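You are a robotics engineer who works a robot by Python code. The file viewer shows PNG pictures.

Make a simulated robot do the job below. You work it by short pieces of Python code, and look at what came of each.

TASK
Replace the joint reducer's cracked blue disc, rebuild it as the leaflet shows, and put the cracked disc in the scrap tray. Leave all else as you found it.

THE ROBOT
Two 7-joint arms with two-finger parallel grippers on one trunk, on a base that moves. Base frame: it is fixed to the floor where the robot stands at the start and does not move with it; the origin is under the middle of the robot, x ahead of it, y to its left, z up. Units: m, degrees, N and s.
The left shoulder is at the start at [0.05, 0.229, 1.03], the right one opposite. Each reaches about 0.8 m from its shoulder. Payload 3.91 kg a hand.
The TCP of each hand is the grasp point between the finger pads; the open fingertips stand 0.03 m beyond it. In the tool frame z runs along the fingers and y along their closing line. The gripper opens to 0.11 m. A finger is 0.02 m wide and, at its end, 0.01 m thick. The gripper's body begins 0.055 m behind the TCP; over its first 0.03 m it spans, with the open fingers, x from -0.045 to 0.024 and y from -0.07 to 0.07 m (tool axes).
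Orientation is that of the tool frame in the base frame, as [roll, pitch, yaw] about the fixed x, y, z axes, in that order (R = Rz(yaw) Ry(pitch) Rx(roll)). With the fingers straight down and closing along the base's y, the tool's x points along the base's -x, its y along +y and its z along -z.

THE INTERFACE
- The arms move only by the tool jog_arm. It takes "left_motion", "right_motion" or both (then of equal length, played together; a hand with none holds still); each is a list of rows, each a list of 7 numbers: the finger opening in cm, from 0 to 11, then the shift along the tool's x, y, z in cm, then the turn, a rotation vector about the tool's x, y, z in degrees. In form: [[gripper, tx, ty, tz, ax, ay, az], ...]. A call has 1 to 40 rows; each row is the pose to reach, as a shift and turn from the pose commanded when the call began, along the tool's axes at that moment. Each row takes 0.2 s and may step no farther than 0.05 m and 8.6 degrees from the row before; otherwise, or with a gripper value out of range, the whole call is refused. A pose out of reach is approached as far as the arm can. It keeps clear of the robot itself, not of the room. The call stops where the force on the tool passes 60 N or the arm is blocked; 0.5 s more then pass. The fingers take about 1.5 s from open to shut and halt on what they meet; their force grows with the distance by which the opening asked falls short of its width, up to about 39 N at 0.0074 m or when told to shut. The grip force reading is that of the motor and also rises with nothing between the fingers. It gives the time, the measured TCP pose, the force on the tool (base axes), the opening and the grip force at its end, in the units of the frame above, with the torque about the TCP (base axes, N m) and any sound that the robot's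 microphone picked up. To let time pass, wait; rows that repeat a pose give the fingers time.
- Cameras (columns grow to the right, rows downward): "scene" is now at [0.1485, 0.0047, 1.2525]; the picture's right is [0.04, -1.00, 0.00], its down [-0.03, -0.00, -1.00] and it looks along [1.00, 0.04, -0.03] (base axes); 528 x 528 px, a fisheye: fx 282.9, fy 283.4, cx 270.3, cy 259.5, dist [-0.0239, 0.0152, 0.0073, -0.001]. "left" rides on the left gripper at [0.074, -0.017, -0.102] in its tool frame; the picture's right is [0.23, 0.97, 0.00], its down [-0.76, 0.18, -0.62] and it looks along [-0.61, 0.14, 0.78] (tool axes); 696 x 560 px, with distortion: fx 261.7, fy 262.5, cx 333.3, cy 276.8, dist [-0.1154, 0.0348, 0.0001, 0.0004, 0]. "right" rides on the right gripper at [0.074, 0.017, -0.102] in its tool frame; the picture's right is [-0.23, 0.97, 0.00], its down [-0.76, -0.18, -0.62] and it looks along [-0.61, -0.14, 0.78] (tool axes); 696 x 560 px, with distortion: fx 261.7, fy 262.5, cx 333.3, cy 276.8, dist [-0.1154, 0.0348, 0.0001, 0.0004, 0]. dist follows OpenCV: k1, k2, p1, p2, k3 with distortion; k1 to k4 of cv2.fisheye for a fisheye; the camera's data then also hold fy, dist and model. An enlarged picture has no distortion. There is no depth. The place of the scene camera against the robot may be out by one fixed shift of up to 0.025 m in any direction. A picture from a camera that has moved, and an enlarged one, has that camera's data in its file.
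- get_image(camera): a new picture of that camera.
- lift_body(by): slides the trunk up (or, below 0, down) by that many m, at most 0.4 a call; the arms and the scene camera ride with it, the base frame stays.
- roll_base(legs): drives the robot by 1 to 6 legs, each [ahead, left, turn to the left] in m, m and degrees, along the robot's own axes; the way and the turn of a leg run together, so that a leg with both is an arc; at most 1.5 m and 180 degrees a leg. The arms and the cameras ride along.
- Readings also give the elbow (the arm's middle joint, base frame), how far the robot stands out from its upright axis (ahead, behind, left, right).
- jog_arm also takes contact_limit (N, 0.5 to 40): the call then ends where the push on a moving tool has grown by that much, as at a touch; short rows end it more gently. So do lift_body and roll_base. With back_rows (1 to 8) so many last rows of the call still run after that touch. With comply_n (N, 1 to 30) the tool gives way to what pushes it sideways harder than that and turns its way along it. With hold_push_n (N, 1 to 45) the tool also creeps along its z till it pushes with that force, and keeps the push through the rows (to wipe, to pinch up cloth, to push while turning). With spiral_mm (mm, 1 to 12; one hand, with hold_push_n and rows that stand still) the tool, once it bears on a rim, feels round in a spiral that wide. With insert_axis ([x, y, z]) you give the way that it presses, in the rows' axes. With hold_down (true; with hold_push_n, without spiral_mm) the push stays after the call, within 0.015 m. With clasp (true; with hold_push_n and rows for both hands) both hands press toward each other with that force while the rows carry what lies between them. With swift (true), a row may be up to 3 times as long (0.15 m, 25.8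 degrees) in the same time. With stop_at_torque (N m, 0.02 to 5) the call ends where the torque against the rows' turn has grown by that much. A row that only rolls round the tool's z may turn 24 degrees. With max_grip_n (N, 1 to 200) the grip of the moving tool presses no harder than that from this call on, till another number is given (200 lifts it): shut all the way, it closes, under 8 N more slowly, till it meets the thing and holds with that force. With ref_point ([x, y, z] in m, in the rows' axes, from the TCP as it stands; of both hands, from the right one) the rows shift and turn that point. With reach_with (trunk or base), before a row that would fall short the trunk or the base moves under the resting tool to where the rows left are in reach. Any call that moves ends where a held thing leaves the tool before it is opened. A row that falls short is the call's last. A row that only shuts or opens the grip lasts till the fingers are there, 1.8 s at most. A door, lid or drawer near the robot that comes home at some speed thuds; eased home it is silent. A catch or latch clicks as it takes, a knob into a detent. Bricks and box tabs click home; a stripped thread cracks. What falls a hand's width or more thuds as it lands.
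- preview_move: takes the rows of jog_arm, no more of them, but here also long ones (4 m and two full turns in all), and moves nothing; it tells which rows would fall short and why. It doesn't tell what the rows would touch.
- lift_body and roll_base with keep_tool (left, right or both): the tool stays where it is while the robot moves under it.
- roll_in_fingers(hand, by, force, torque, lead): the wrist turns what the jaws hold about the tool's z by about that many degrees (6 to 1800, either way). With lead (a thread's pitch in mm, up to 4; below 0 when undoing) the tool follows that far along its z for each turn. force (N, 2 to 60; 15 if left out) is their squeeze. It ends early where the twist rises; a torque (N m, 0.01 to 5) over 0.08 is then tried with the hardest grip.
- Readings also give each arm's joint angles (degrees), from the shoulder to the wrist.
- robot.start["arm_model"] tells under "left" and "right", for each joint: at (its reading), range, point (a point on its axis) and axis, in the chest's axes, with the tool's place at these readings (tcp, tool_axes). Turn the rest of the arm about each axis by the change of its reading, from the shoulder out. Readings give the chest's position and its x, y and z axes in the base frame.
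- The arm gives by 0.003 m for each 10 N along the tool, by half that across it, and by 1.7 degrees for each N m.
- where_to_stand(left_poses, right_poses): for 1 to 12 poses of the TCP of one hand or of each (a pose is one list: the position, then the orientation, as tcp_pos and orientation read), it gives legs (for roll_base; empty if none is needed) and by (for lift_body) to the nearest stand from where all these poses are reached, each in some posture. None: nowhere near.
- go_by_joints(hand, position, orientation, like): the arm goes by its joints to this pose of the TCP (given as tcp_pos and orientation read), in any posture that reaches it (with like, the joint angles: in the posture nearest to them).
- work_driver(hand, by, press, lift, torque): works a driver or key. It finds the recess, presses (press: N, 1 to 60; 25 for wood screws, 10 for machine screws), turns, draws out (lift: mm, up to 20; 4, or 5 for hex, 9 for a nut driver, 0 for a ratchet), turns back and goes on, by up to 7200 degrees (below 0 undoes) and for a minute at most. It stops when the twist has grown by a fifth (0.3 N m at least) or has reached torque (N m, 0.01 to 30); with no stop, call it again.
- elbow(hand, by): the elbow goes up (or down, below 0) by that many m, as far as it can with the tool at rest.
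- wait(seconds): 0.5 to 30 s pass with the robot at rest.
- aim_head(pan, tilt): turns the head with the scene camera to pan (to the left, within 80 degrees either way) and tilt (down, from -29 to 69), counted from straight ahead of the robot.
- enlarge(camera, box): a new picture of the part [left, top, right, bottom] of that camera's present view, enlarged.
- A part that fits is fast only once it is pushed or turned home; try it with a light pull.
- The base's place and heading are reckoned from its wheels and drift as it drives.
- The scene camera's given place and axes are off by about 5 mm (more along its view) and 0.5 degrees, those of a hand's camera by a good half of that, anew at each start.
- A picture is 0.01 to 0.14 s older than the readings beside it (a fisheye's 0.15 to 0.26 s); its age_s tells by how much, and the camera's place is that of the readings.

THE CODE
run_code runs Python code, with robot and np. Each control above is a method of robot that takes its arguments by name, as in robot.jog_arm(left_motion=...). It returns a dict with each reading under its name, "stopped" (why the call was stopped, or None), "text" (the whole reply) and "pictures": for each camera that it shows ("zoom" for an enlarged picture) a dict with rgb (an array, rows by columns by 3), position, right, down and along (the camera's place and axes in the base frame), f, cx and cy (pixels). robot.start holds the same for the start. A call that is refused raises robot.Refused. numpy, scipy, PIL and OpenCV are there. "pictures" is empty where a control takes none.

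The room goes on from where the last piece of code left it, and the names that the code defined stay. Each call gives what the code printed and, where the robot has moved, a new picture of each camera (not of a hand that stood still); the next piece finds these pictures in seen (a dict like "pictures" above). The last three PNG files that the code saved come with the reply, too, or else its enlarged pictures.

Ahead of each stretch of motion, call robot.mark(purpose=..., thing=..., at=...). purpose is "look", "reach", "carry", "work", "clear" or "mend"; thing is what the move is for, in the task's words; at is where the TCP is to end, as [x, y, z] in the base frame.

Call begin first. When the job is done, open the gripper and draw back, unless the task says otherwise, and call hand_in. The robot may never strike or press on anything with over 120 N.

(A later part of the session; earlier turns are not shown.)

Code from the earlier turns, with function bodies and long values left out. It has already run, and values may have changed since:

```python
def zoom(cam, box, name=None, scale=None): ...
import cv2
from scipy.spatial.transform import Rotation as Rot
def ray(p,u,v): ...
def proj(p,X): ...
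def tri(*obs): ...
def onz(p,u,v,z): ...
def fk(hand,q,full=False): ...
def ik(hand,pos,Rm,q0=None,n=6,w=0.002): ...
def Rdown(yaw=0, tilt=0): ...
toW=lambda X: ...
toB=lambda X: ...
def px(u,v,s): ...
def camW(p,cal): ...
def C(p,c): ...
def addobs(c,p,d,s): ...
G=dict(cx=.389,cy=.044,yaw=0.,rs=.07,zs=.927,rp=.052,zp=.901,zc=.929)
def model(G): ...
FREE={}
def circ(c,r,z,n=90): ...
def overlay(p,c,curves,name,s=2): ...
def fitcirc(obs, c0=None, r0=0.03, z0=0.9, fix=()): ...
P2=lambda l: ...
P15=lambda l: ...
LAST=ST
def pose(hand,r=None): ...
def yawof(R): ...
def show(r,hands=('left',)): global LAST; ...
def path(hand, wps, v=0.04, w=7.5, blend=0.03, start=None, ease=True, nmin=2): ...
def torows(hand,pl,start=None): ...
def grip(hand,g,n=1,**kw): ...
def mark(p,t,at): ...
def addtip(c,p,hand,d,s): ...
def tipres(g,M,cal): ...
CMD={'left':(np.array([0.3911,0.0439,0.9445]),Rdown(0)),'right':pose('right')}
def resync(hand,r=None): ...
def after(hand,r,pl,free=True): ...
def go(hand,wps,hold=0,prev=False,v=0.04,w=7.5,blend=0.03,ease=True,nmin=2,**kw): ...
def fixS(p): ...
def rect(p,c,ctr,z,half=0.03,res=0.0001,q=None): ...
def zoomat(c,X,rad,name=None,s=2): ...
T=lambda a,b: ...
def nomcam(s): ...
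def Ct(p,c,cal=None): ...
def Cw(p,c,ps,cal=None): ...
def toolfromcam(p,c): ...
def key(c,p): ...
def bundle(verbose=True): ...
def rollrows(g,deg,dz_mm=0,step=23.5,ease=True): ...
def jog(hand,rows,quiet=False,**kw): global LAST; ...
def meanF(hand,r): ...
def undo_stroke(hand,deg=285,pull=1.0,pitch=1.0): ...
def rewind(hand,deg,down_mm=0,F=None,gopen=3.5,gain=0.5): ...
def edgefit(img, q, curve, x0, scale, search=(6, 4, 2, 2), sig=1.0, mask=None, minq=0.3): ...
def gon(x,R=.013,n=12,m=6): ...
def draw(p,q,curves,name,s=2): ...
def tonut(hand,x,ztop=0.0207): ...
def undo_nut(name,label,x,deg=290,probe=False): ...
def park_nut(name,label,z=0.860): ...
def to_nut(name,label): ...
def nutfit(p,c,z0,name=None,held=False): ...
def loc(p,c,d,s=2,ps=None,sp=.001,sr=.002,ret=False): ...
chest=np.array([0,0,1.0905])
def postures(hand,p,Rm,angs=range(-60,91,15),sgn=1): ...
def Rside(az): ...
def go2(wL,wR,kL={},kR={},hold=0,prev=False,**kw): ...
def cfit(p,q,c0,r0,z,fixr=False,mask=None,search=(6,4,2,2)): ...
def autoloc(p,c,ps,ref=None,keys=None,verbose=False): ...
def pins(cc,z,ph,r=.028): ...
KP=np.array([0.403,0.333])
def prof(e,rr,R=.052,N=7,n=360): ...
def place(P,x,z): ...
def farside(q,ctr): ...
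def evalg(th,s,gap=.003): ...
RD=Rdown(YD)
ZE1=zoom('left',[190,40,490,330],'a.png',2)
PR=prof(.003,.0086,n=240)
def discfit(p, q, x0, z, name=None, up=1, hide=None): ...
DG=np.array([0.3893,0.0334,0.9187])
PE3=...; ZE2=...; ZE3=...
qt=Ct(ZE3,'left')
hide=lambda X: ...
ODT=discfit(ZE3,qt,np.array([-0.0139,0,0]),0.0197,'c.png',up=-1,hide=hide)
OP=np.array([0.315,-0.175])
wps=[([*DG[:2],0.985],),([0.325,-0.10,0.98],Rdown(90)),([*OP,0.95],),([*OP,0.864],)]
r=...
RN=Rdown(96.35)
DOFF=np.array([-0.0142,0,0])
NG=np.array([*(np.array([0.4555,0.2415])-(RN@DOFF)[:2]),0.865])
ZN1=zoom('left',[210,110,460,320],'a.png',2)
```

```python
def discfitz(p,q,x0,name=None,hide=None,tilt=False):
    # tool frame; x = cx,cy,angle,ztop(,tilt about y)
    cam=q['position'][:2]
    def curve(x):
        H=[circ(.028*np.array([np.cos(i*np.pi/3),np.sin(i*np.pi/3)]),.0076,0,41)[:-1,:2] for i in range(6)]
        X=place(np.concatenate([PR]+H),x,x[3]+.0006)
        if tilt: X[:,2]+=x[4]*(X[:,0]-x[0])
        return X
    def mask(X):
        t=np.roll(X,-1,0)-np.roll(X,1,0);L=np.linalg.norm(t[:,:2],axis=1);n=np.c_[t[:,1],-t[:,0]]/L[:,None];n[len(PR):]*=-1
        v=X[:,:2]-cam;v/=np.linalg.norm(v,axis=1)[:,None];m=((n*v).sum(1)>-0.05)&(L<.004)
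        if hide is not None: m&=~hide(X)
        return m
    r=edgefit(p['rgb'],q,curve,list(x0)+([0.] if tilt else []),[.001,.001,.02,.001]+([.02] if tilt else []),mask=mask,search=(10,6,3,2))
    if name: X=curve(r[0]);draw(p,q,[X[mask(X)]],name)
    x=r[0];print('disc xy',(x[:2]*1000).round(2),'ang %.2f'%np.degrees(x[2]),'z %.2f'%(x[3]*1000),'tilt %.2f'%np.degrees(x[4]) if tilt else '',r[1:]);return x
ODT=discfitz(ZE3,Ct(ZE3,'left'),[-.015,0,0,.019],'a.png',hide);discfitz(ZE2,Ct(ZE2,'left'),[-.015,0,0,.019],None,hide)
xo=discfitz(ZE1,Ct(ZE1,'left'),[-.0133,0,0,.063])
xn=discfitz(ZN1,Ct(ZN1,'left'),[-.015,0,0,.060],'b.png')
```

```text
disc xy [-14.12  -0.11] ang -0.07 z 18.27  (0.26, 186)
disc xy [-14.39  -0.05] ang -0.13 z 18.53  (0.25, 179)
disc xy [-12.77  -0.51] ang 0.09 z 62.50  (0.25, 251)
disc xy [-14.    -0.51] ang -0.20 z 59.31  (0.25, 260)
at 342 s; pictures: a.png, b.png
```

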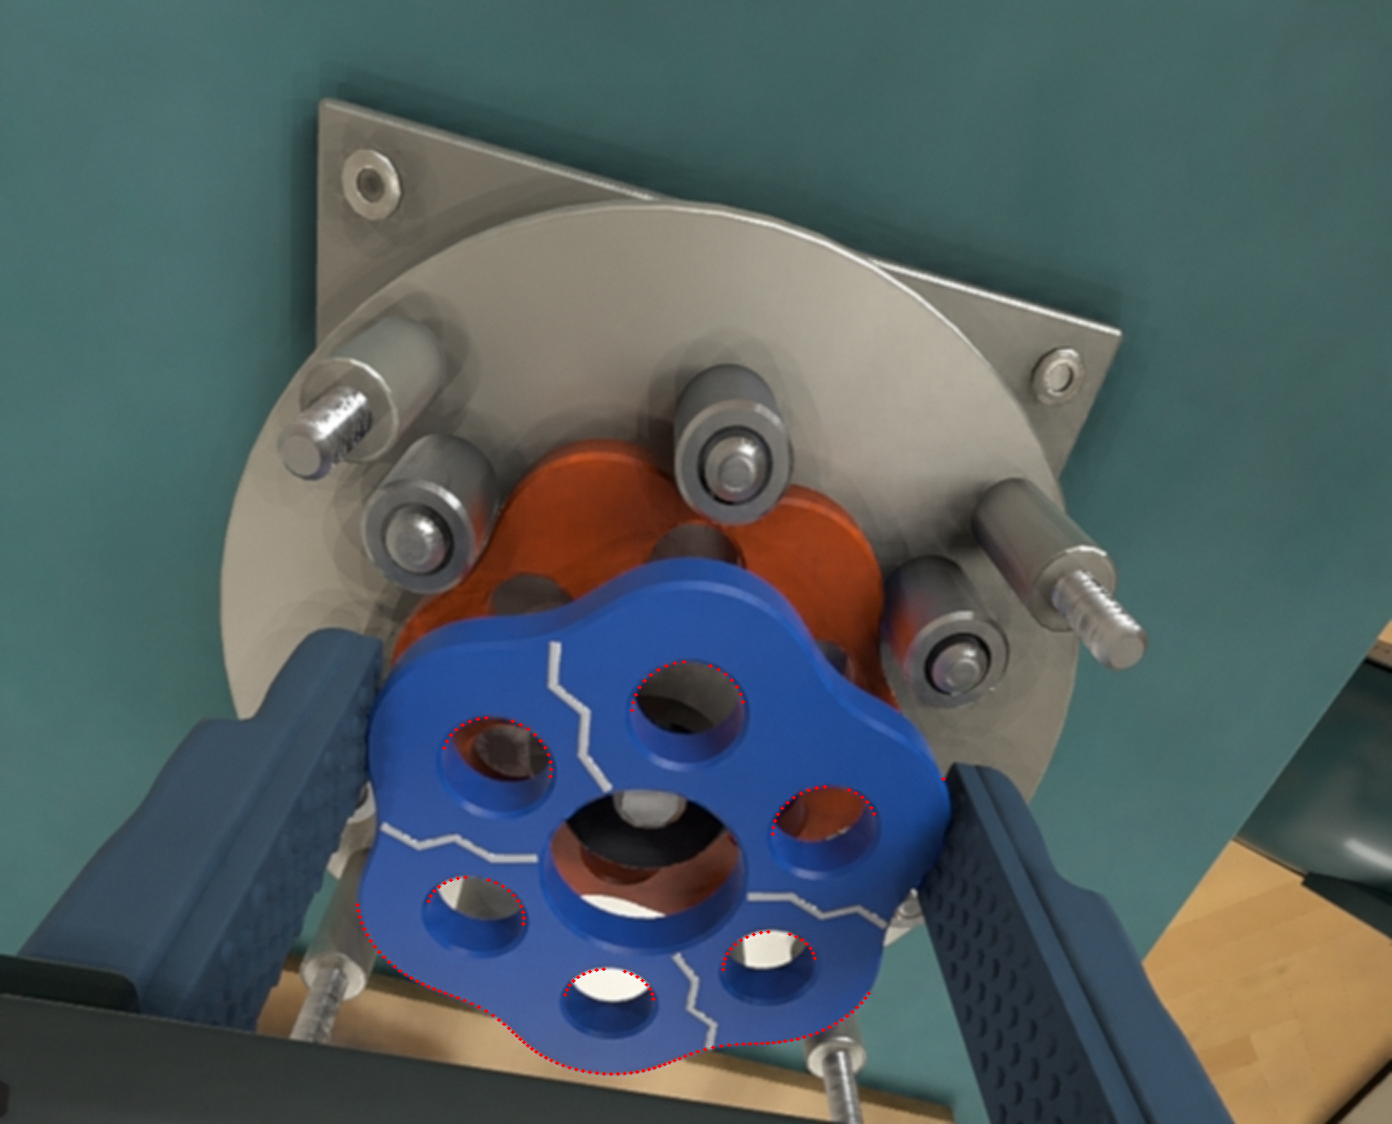

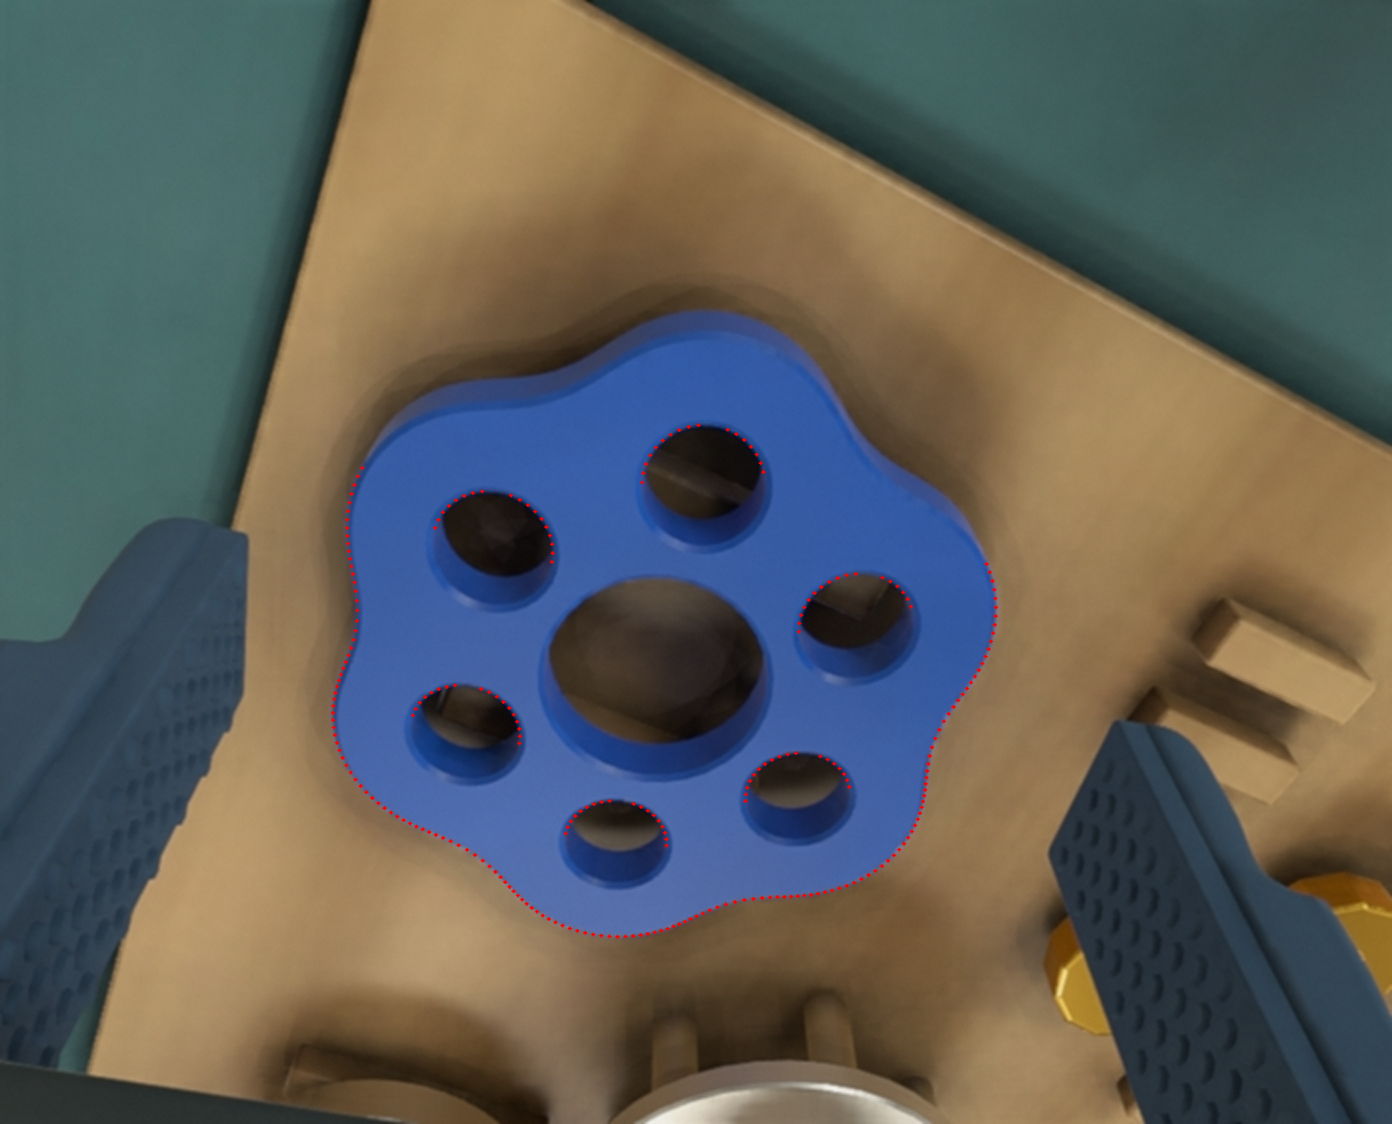

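```python
p0,R0=CMD['left'];NG=p0+R0@np.array([-0.00045,-0.0005,0.0402]);Rg=R0@Rot.from_euler('z',-0.1,degrees=True).as_matrix()
go('left',[(NG,Rg)],v=0.012,hold=1)
jog('left',[[0,0,0,0,0,0,0]]*3,max_grip_n=35)
ZN2=zoom('left',[170,60,510,330]);discfitz(ZN2,Ct(ZN2,'left'),[-.0143,0,0,.0185],None,hide)
mark('carry','new blue disc',DG)
go('left',[([*NG[:2],0.985],),([DG[0],DG[1]+0.01,0.985],RD),([*DG[:2],0.9387],)],blend=0.04,v=0.03,hold=2)
ZN3=zoom('left',[170,60,510,330],'b.png',2);PN3=CMD['left']
NDT=discfitz(ZN3,Ct(ZN3,'left'),[-.0143,0,0,.0185],'a.png',hide)
ZR11=zoom('right',[335,120,445,220],'c.png',2)
```

```text
t 343.4 stopped None
  left p [0.4575 0.2255 0.8639] zax [ -0.   -0.  -57.3] yaw 96.53 F [-0.6 -0.2  0.6] T [-0.01 -0.01  0.04] open 0.0942 gf 0.0 q [104.6, 47.3, -115.6, 103.5, -83.6, 73.5, -30.4]
   {"left joints allow a turn about the tool's z of": [140.0, -210.0]}
   meas-cmd [-0.02 -2.39 -0.9  -0.    0.    0.08]
t 344.8 stopped None
  left p [0.4576 0.2255 0.8637] zax [ -0.01   0.1  -57.3 ] yaw 96.53 F [0.4 0.4 0.5] T [-0.01 -0.04  0.  ] open 0.0837 gf 31.3 q [104.6, 47.3, -115.6, 103.5, -83.6, 73.5, -30.4]
   {'left_mean force': [0.09, 0.12, -0.1], 'right_mean force': [0.1, -0.12, -1.83], "left joints allow a turn about the tool's z of": [140.0, -210.0]}
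   meas-cmd [ 0.08 -2.41 -1.1   0.1   0.01  0.08]
disc xy [-14.52  -0.21] ang 0.47 z 18.63  (0.24, 187)
t 348.2 stopped None
  left p [0.3885 0.0326 0.939 ] zax [  0.1   0.2 -57.3] yaw 89.33 F [ 0.4 -0.7 -0.7] T [0.02 0.   0.  ] open 0.0837 gf 31.1 q [112.3, 20.2, -107.0, 107.2, -72.3, 76.0, -9.1]
   {'left_mean force': [-0.13, 0.34, -0.59], 'right_mean force': [-0.07, 0.15, -1.54], "left joints allow a turn about the tool's z of": [160.0, -210.0]}
   meas-cmd [-0.75 -0.79  0.3   0.2  -0.1  -0.22]
disc xy [-14.4   -0.21] ang 0.47 z 18.59  (0.26, 185)
at 348 s; pictures: scene, left, b.png, a.png, c.png
```

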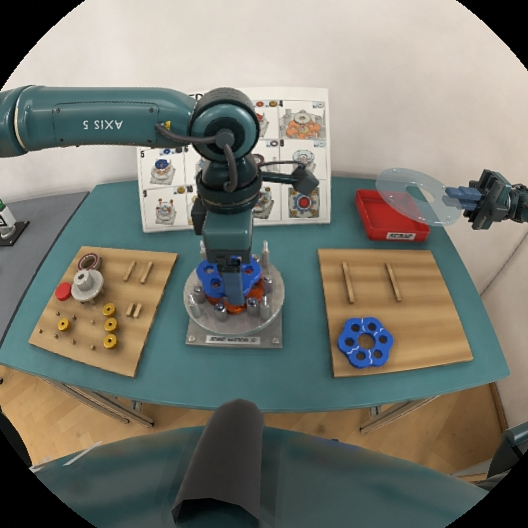

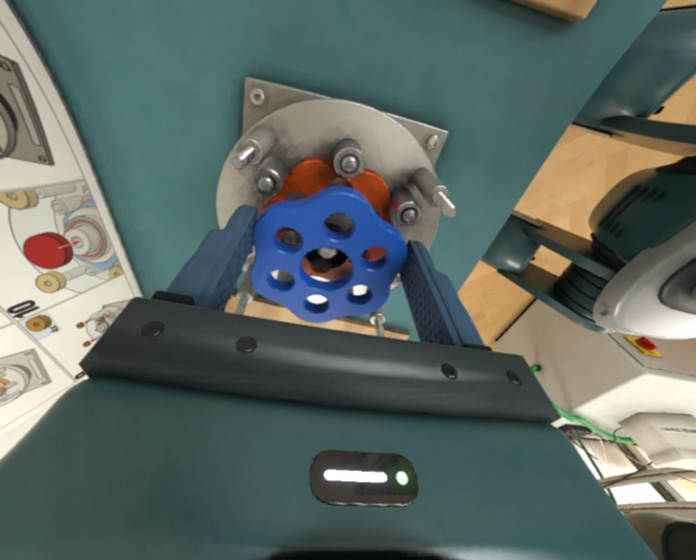

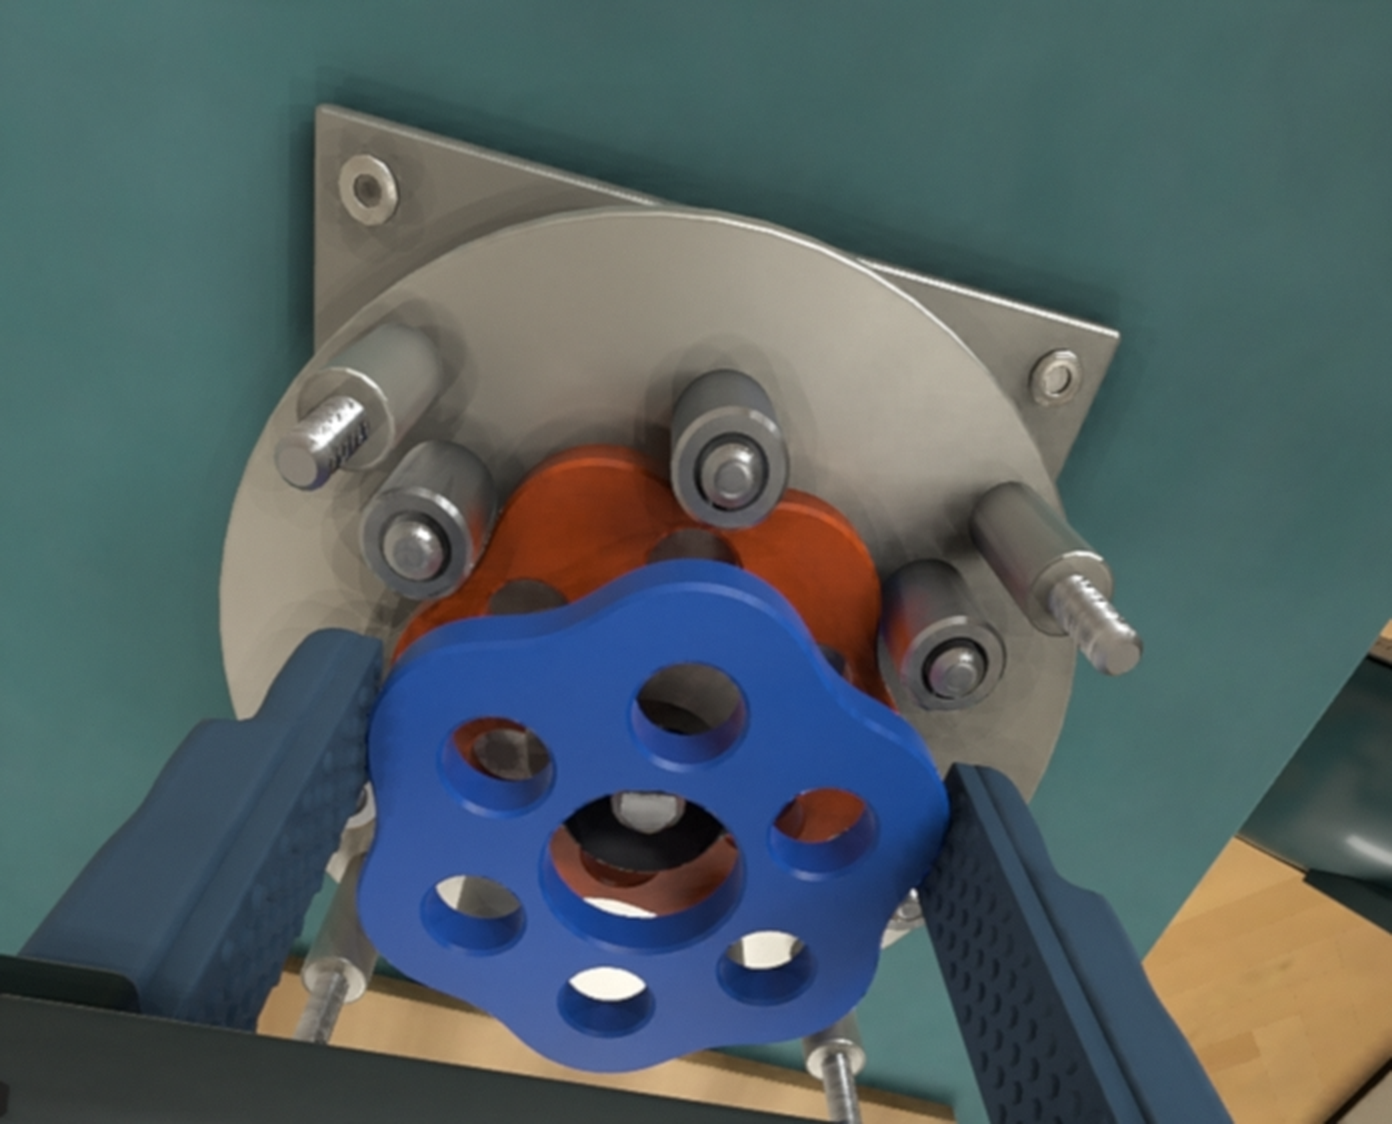

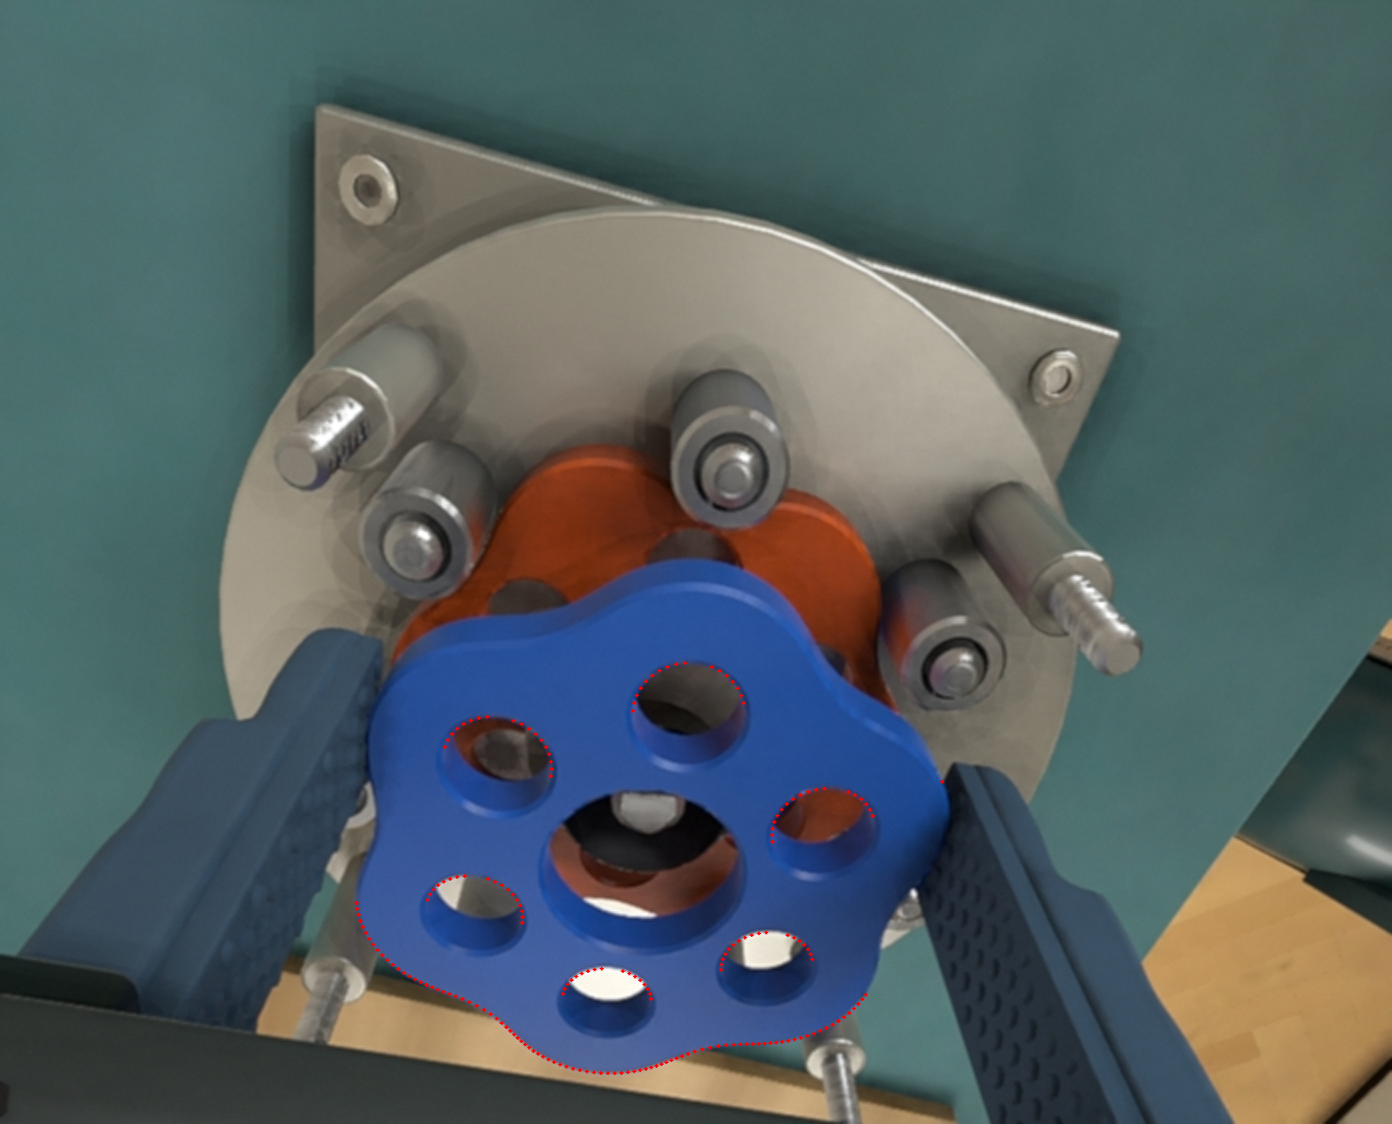

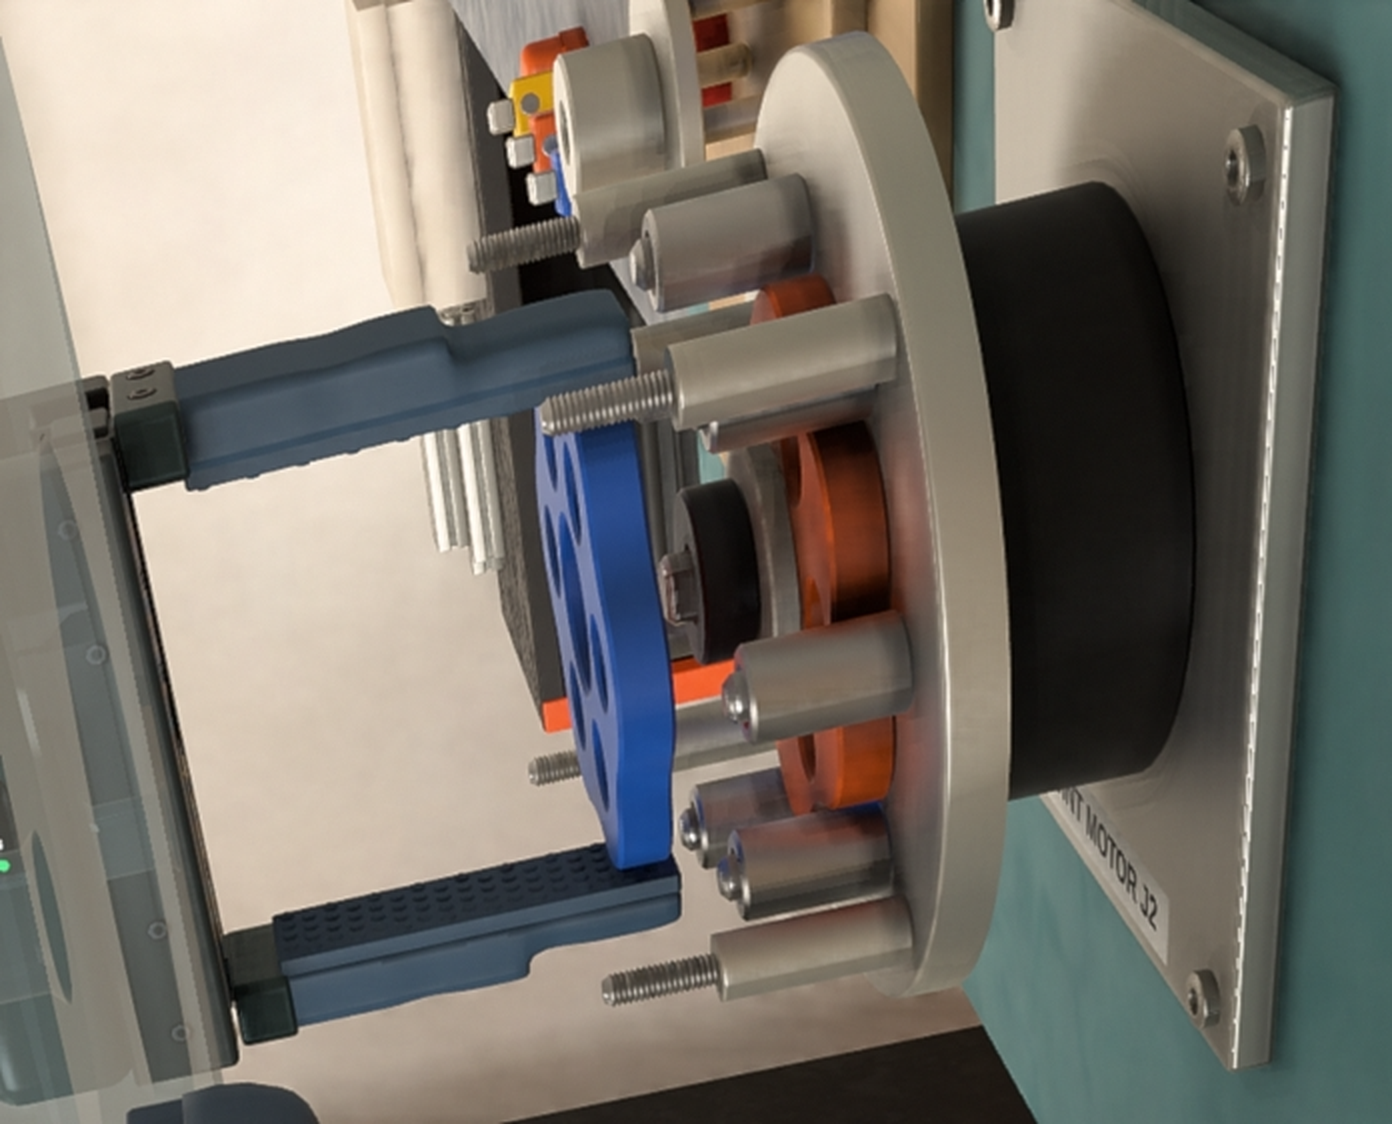

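```python
qe3,pe3=loc(ZE3,'left',dict(FR=(298,455),NR=(1126,652),p0=(737,470),p1=(410,544),p6=(963,668),bFR=(371,184),bNR=(1058,376)),ps=PE3,ret=True)
def autoloc2(p,c,ps,ref,keys):
    rp,rq=ref;M=model(G);M.update({k:FREE[k] for k in ('bNR','bNL','bFR')});q=Cw(p,c,ps);d={}
    for k in keys:
        X=M[k];hs=0.0025 if k in('NL','NR','FL','FR') else 0.0042
        A=cv2.cvtColor(rect(rp,c,X,X[2],hs,.00005,rq),cv2.COLOR_RGB2GRAY);B=cv2.cvtColor(rect(p,c,X,X[2],hs+.003,.00005,q),cv2.COLOR_RGB2GRAY)
        m=cv2.matchTemplate(B,A,cv2.TM_CCOEFF_NORMED);_,s,_,(j,i)=cv2.minMaxLoc(m)
        if s>0.75: d[k]=tuple(proj(q,X+np.array([-(i-60)*.00005,-(j-60)*.00005,0]))[0])
    print('marks',list(d));return loc(p,c,d,1,ps,ret=True)
qn3,pn3=autoloc2(ZN3,'left',PN3,(ZE3,qe3),['FR','NR','p0','p1','p6','bFR','bNR'])
def dworld(ps,x):
    P=ps[0]+ps[1]@np.array([x[0],x[1],x[3]]);a=ps[1]@np.array([np.cos(x[2]),np.sin(x[2]),0]);return P,np.degrees(np.arctan2(a[1],a[0]))
Wo,ao=dworld(pe3,ODT);Wn,an=dworld(pn3,NDT);print(Wo,ao,Wn,an)
Rz_=Rot.from_euler('z',ao-an,degrees=True).as_matrix();p0,R0=CMD['left'];dc=p0+R0@np.array([NDT[0],NDT[1],0])
pt=dc+np.r_[(Wo-Wn)[:2],0]+Rz_@(p0-dc);Rt=Rz_@R0;print(pt,yawof(Rt))
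zseat=DG[2]+(Wo-Wn)[2];print(zseat)
r=go('left',[([*pt[:2],0.9325],Rt),([*pt[:2],zseat+0.0003],)],v=0.002,blend=0.002,contact_limit=4,hold=2)
ZN4=zoom('left',[170,60,510,330],'a.png',2);discfitz(ZN4,Ct(ZN4,'left'),NDT,None,hide)
zoom('right',[335,120,445,220],'c.png',2)
```

```text
loc [-0.42  0.38 -0.36] [ 0.05 -0.03 -0.02] maxres 1.7
marks ['FR', 'NR', 'p0', 'p1', 'p6', 'bFR', 'bNR']
loc [-0.58 -0.44 -0.66] [ 0.09  0.03 -0.11] maxres 0.9
[0.3891 0.0479 0.9201] -90.39666916993019 [0.3891 0.0474 0.9195] -91.03316540734875
[0.3895 0.0339 0.9387] 90.18649623741857
0.9193074773058793
t 351.2 stopped None
  left p [0.3897 0.0326 0.9197] zax [  0.1  -0.  -57.3] yaw 89.93 F [-0.3  1.  -0.7] T [-0.   -0.01  0.01] open 0.0837 gf 30.5 q [110.4, 20.0, -108.4, 107.6, -74.6, 74.2, -7.9]
   {'left_mean force': [0.05, -0.13, -0.36], 'right_mean force': [0.06, 0.13, -1.61], "left joints allow a turn about the tool's z of": [160.0, -210.0]}
   meas-cmd [ 0.18 -1.3   0.09  0.   -0.1  -0.26]
disc xy [-14.67  -0.19] ang 0.43 z 18.81  (0.26, 168)
at 351 s; pictures: scene, left, a.png, c.png
```

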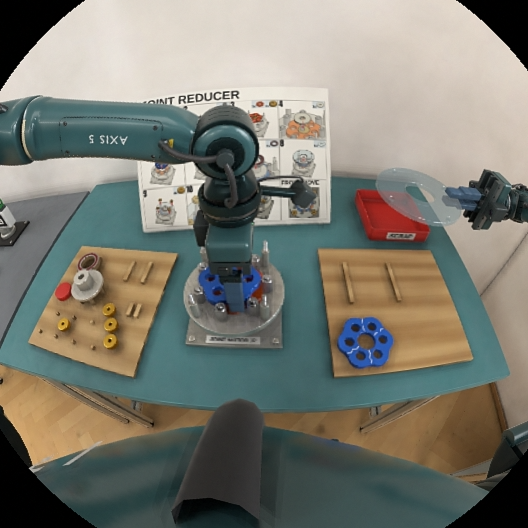

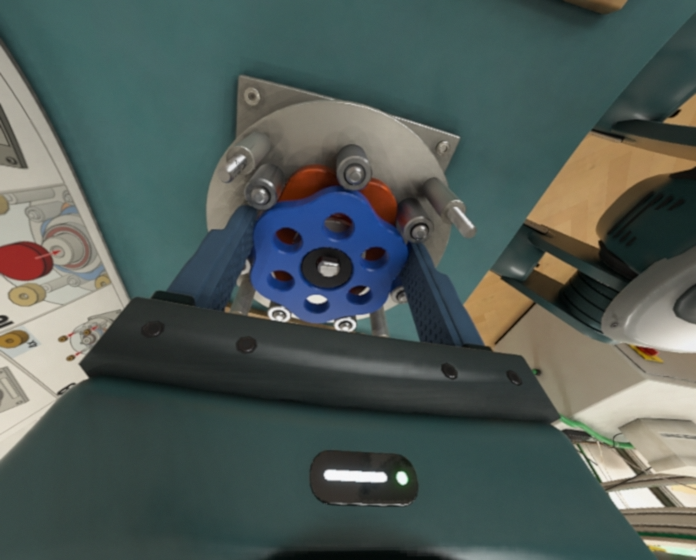

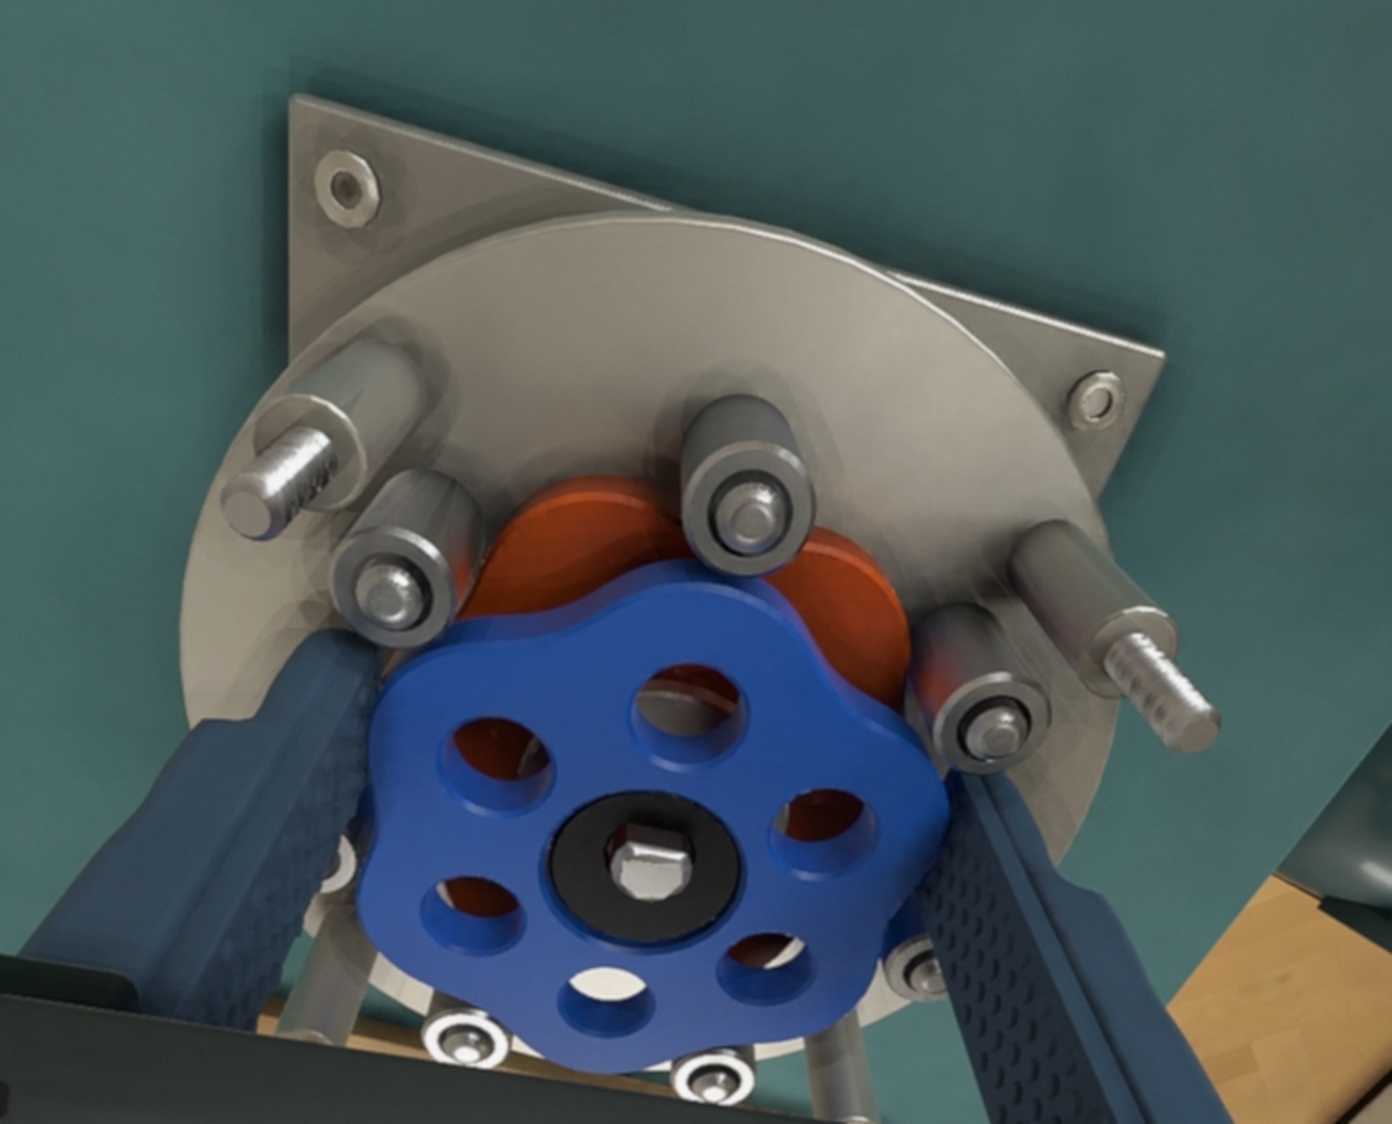

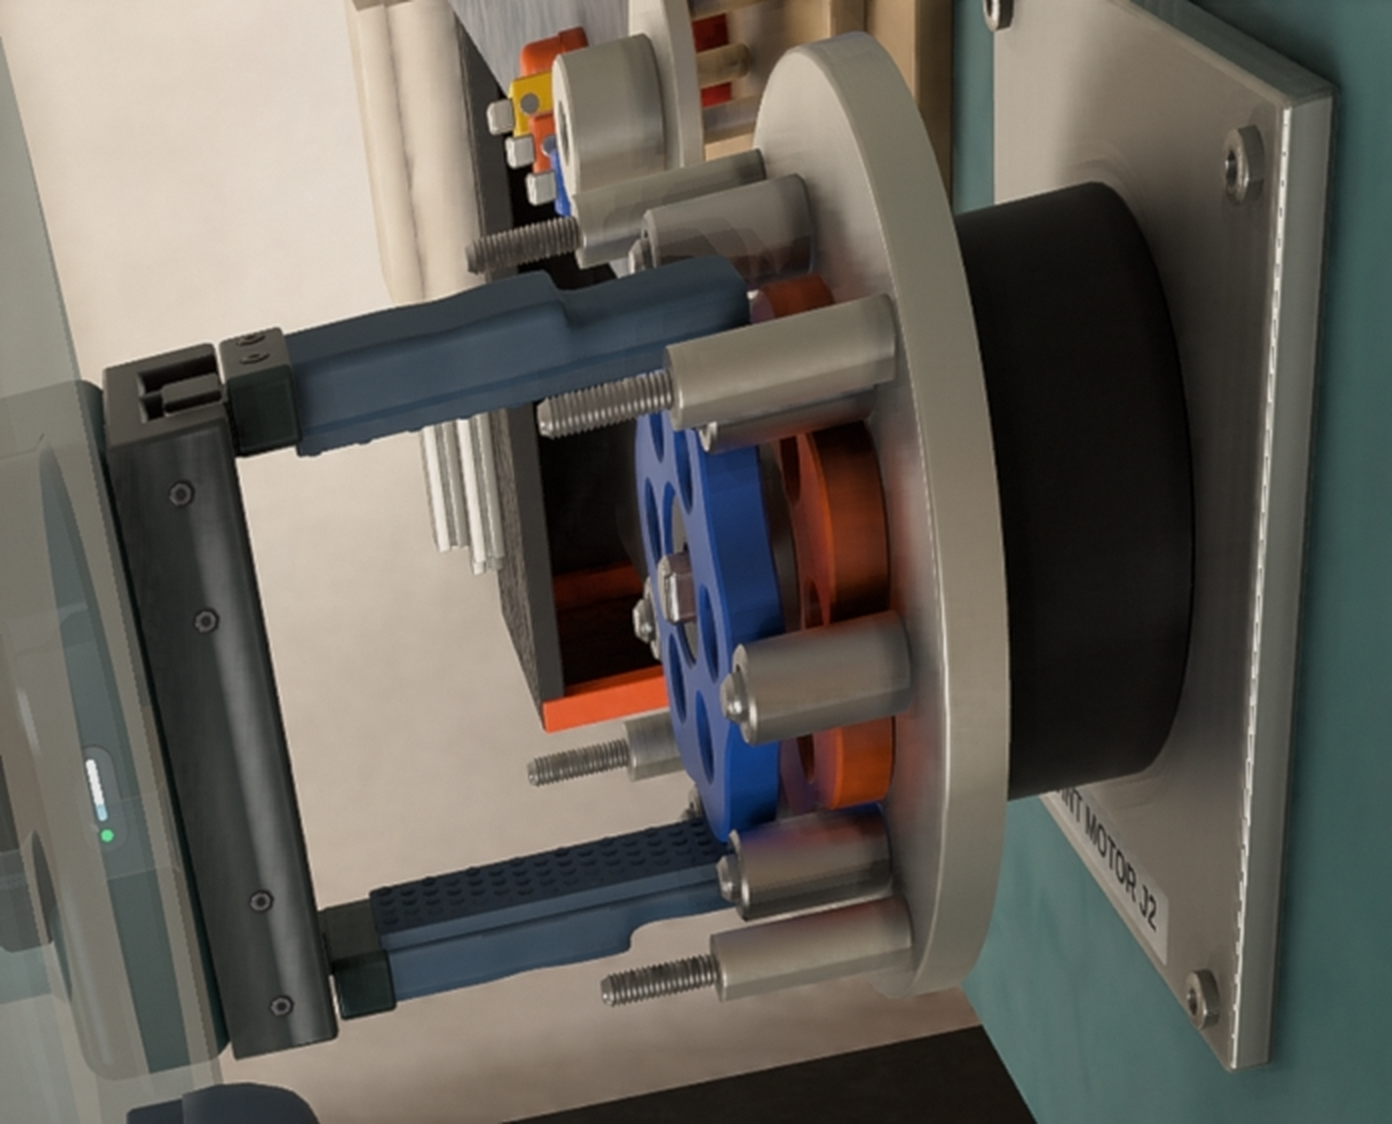

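```python
r=go('left',[([*pt[:2],0.9178],)],v=0.001,hold=2)
if meanF('left',r)[2]>0.1:
    mark('clear','new blue disc',[*pt[:2],0.96])
    jog('left',[[9.15,0,0,0,0,0,0]],quiet=True)
    mark('reach','output carrier',[*KP,0.888])
    go('left',[([*pt[:2],0.985],),([0.395,0.2,0.99],Rdown(45),4.6),([*KP,0.97],Rdown(0)),([*KP,0.915],)],blend=0.04,hold=1)
    ZK1=zoom('left',[230,130,440,320],'b.png',2);PK1=CMD['left']
    ZS12=fixS(zoom('scene',[185,240,280,335],'a.png',2));zoom('right',[335,120,445,220],'c.png',2)
```

```text
t 352.5 stopped None
  left p [0.3893 0.0333 0.9182] zax [  0.1  -0.  -57.3] yaw 89.93 F [-0.6  0.5  2.7] T [0.03 0.05 0.01] open 0.0837 gf 31.1 q [110.3, 19.9, -108.5, 107.5, -74.7, 74.1, -7.9]
   {'left_mean force': [-0.01, -0.05, 2.65], 'right_mean force': [-0.32, 0.06, -1.6], "left joints allow a turn about the tool's z of": [160.0, -210.0]}
   meas-cmd [-0.16 -0.6   0.4   0.   -0.1  -0.26]
t 357.3 stopped None
  left p [0.4038 0.332  0.9149] zax [ -0.1  -0.2 -57.3] yaw 0.03 F [ 0.1 -0.   0. ] T [-0.    0.03  0.03] open 0.0466 gf 0.0 q [107.2, 70.9, -107.1, 113.2, -85.0, 87.1, -138.7]
   {"left joints allow a turn about the tool's z of": [30.0, -310.0]}
   meas-cmd [ 0.76 -1.01 -0.1  -0.2   0.1   0.03]
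at 357 s; pictures: scene, left, b.png, a.png, c.png
```

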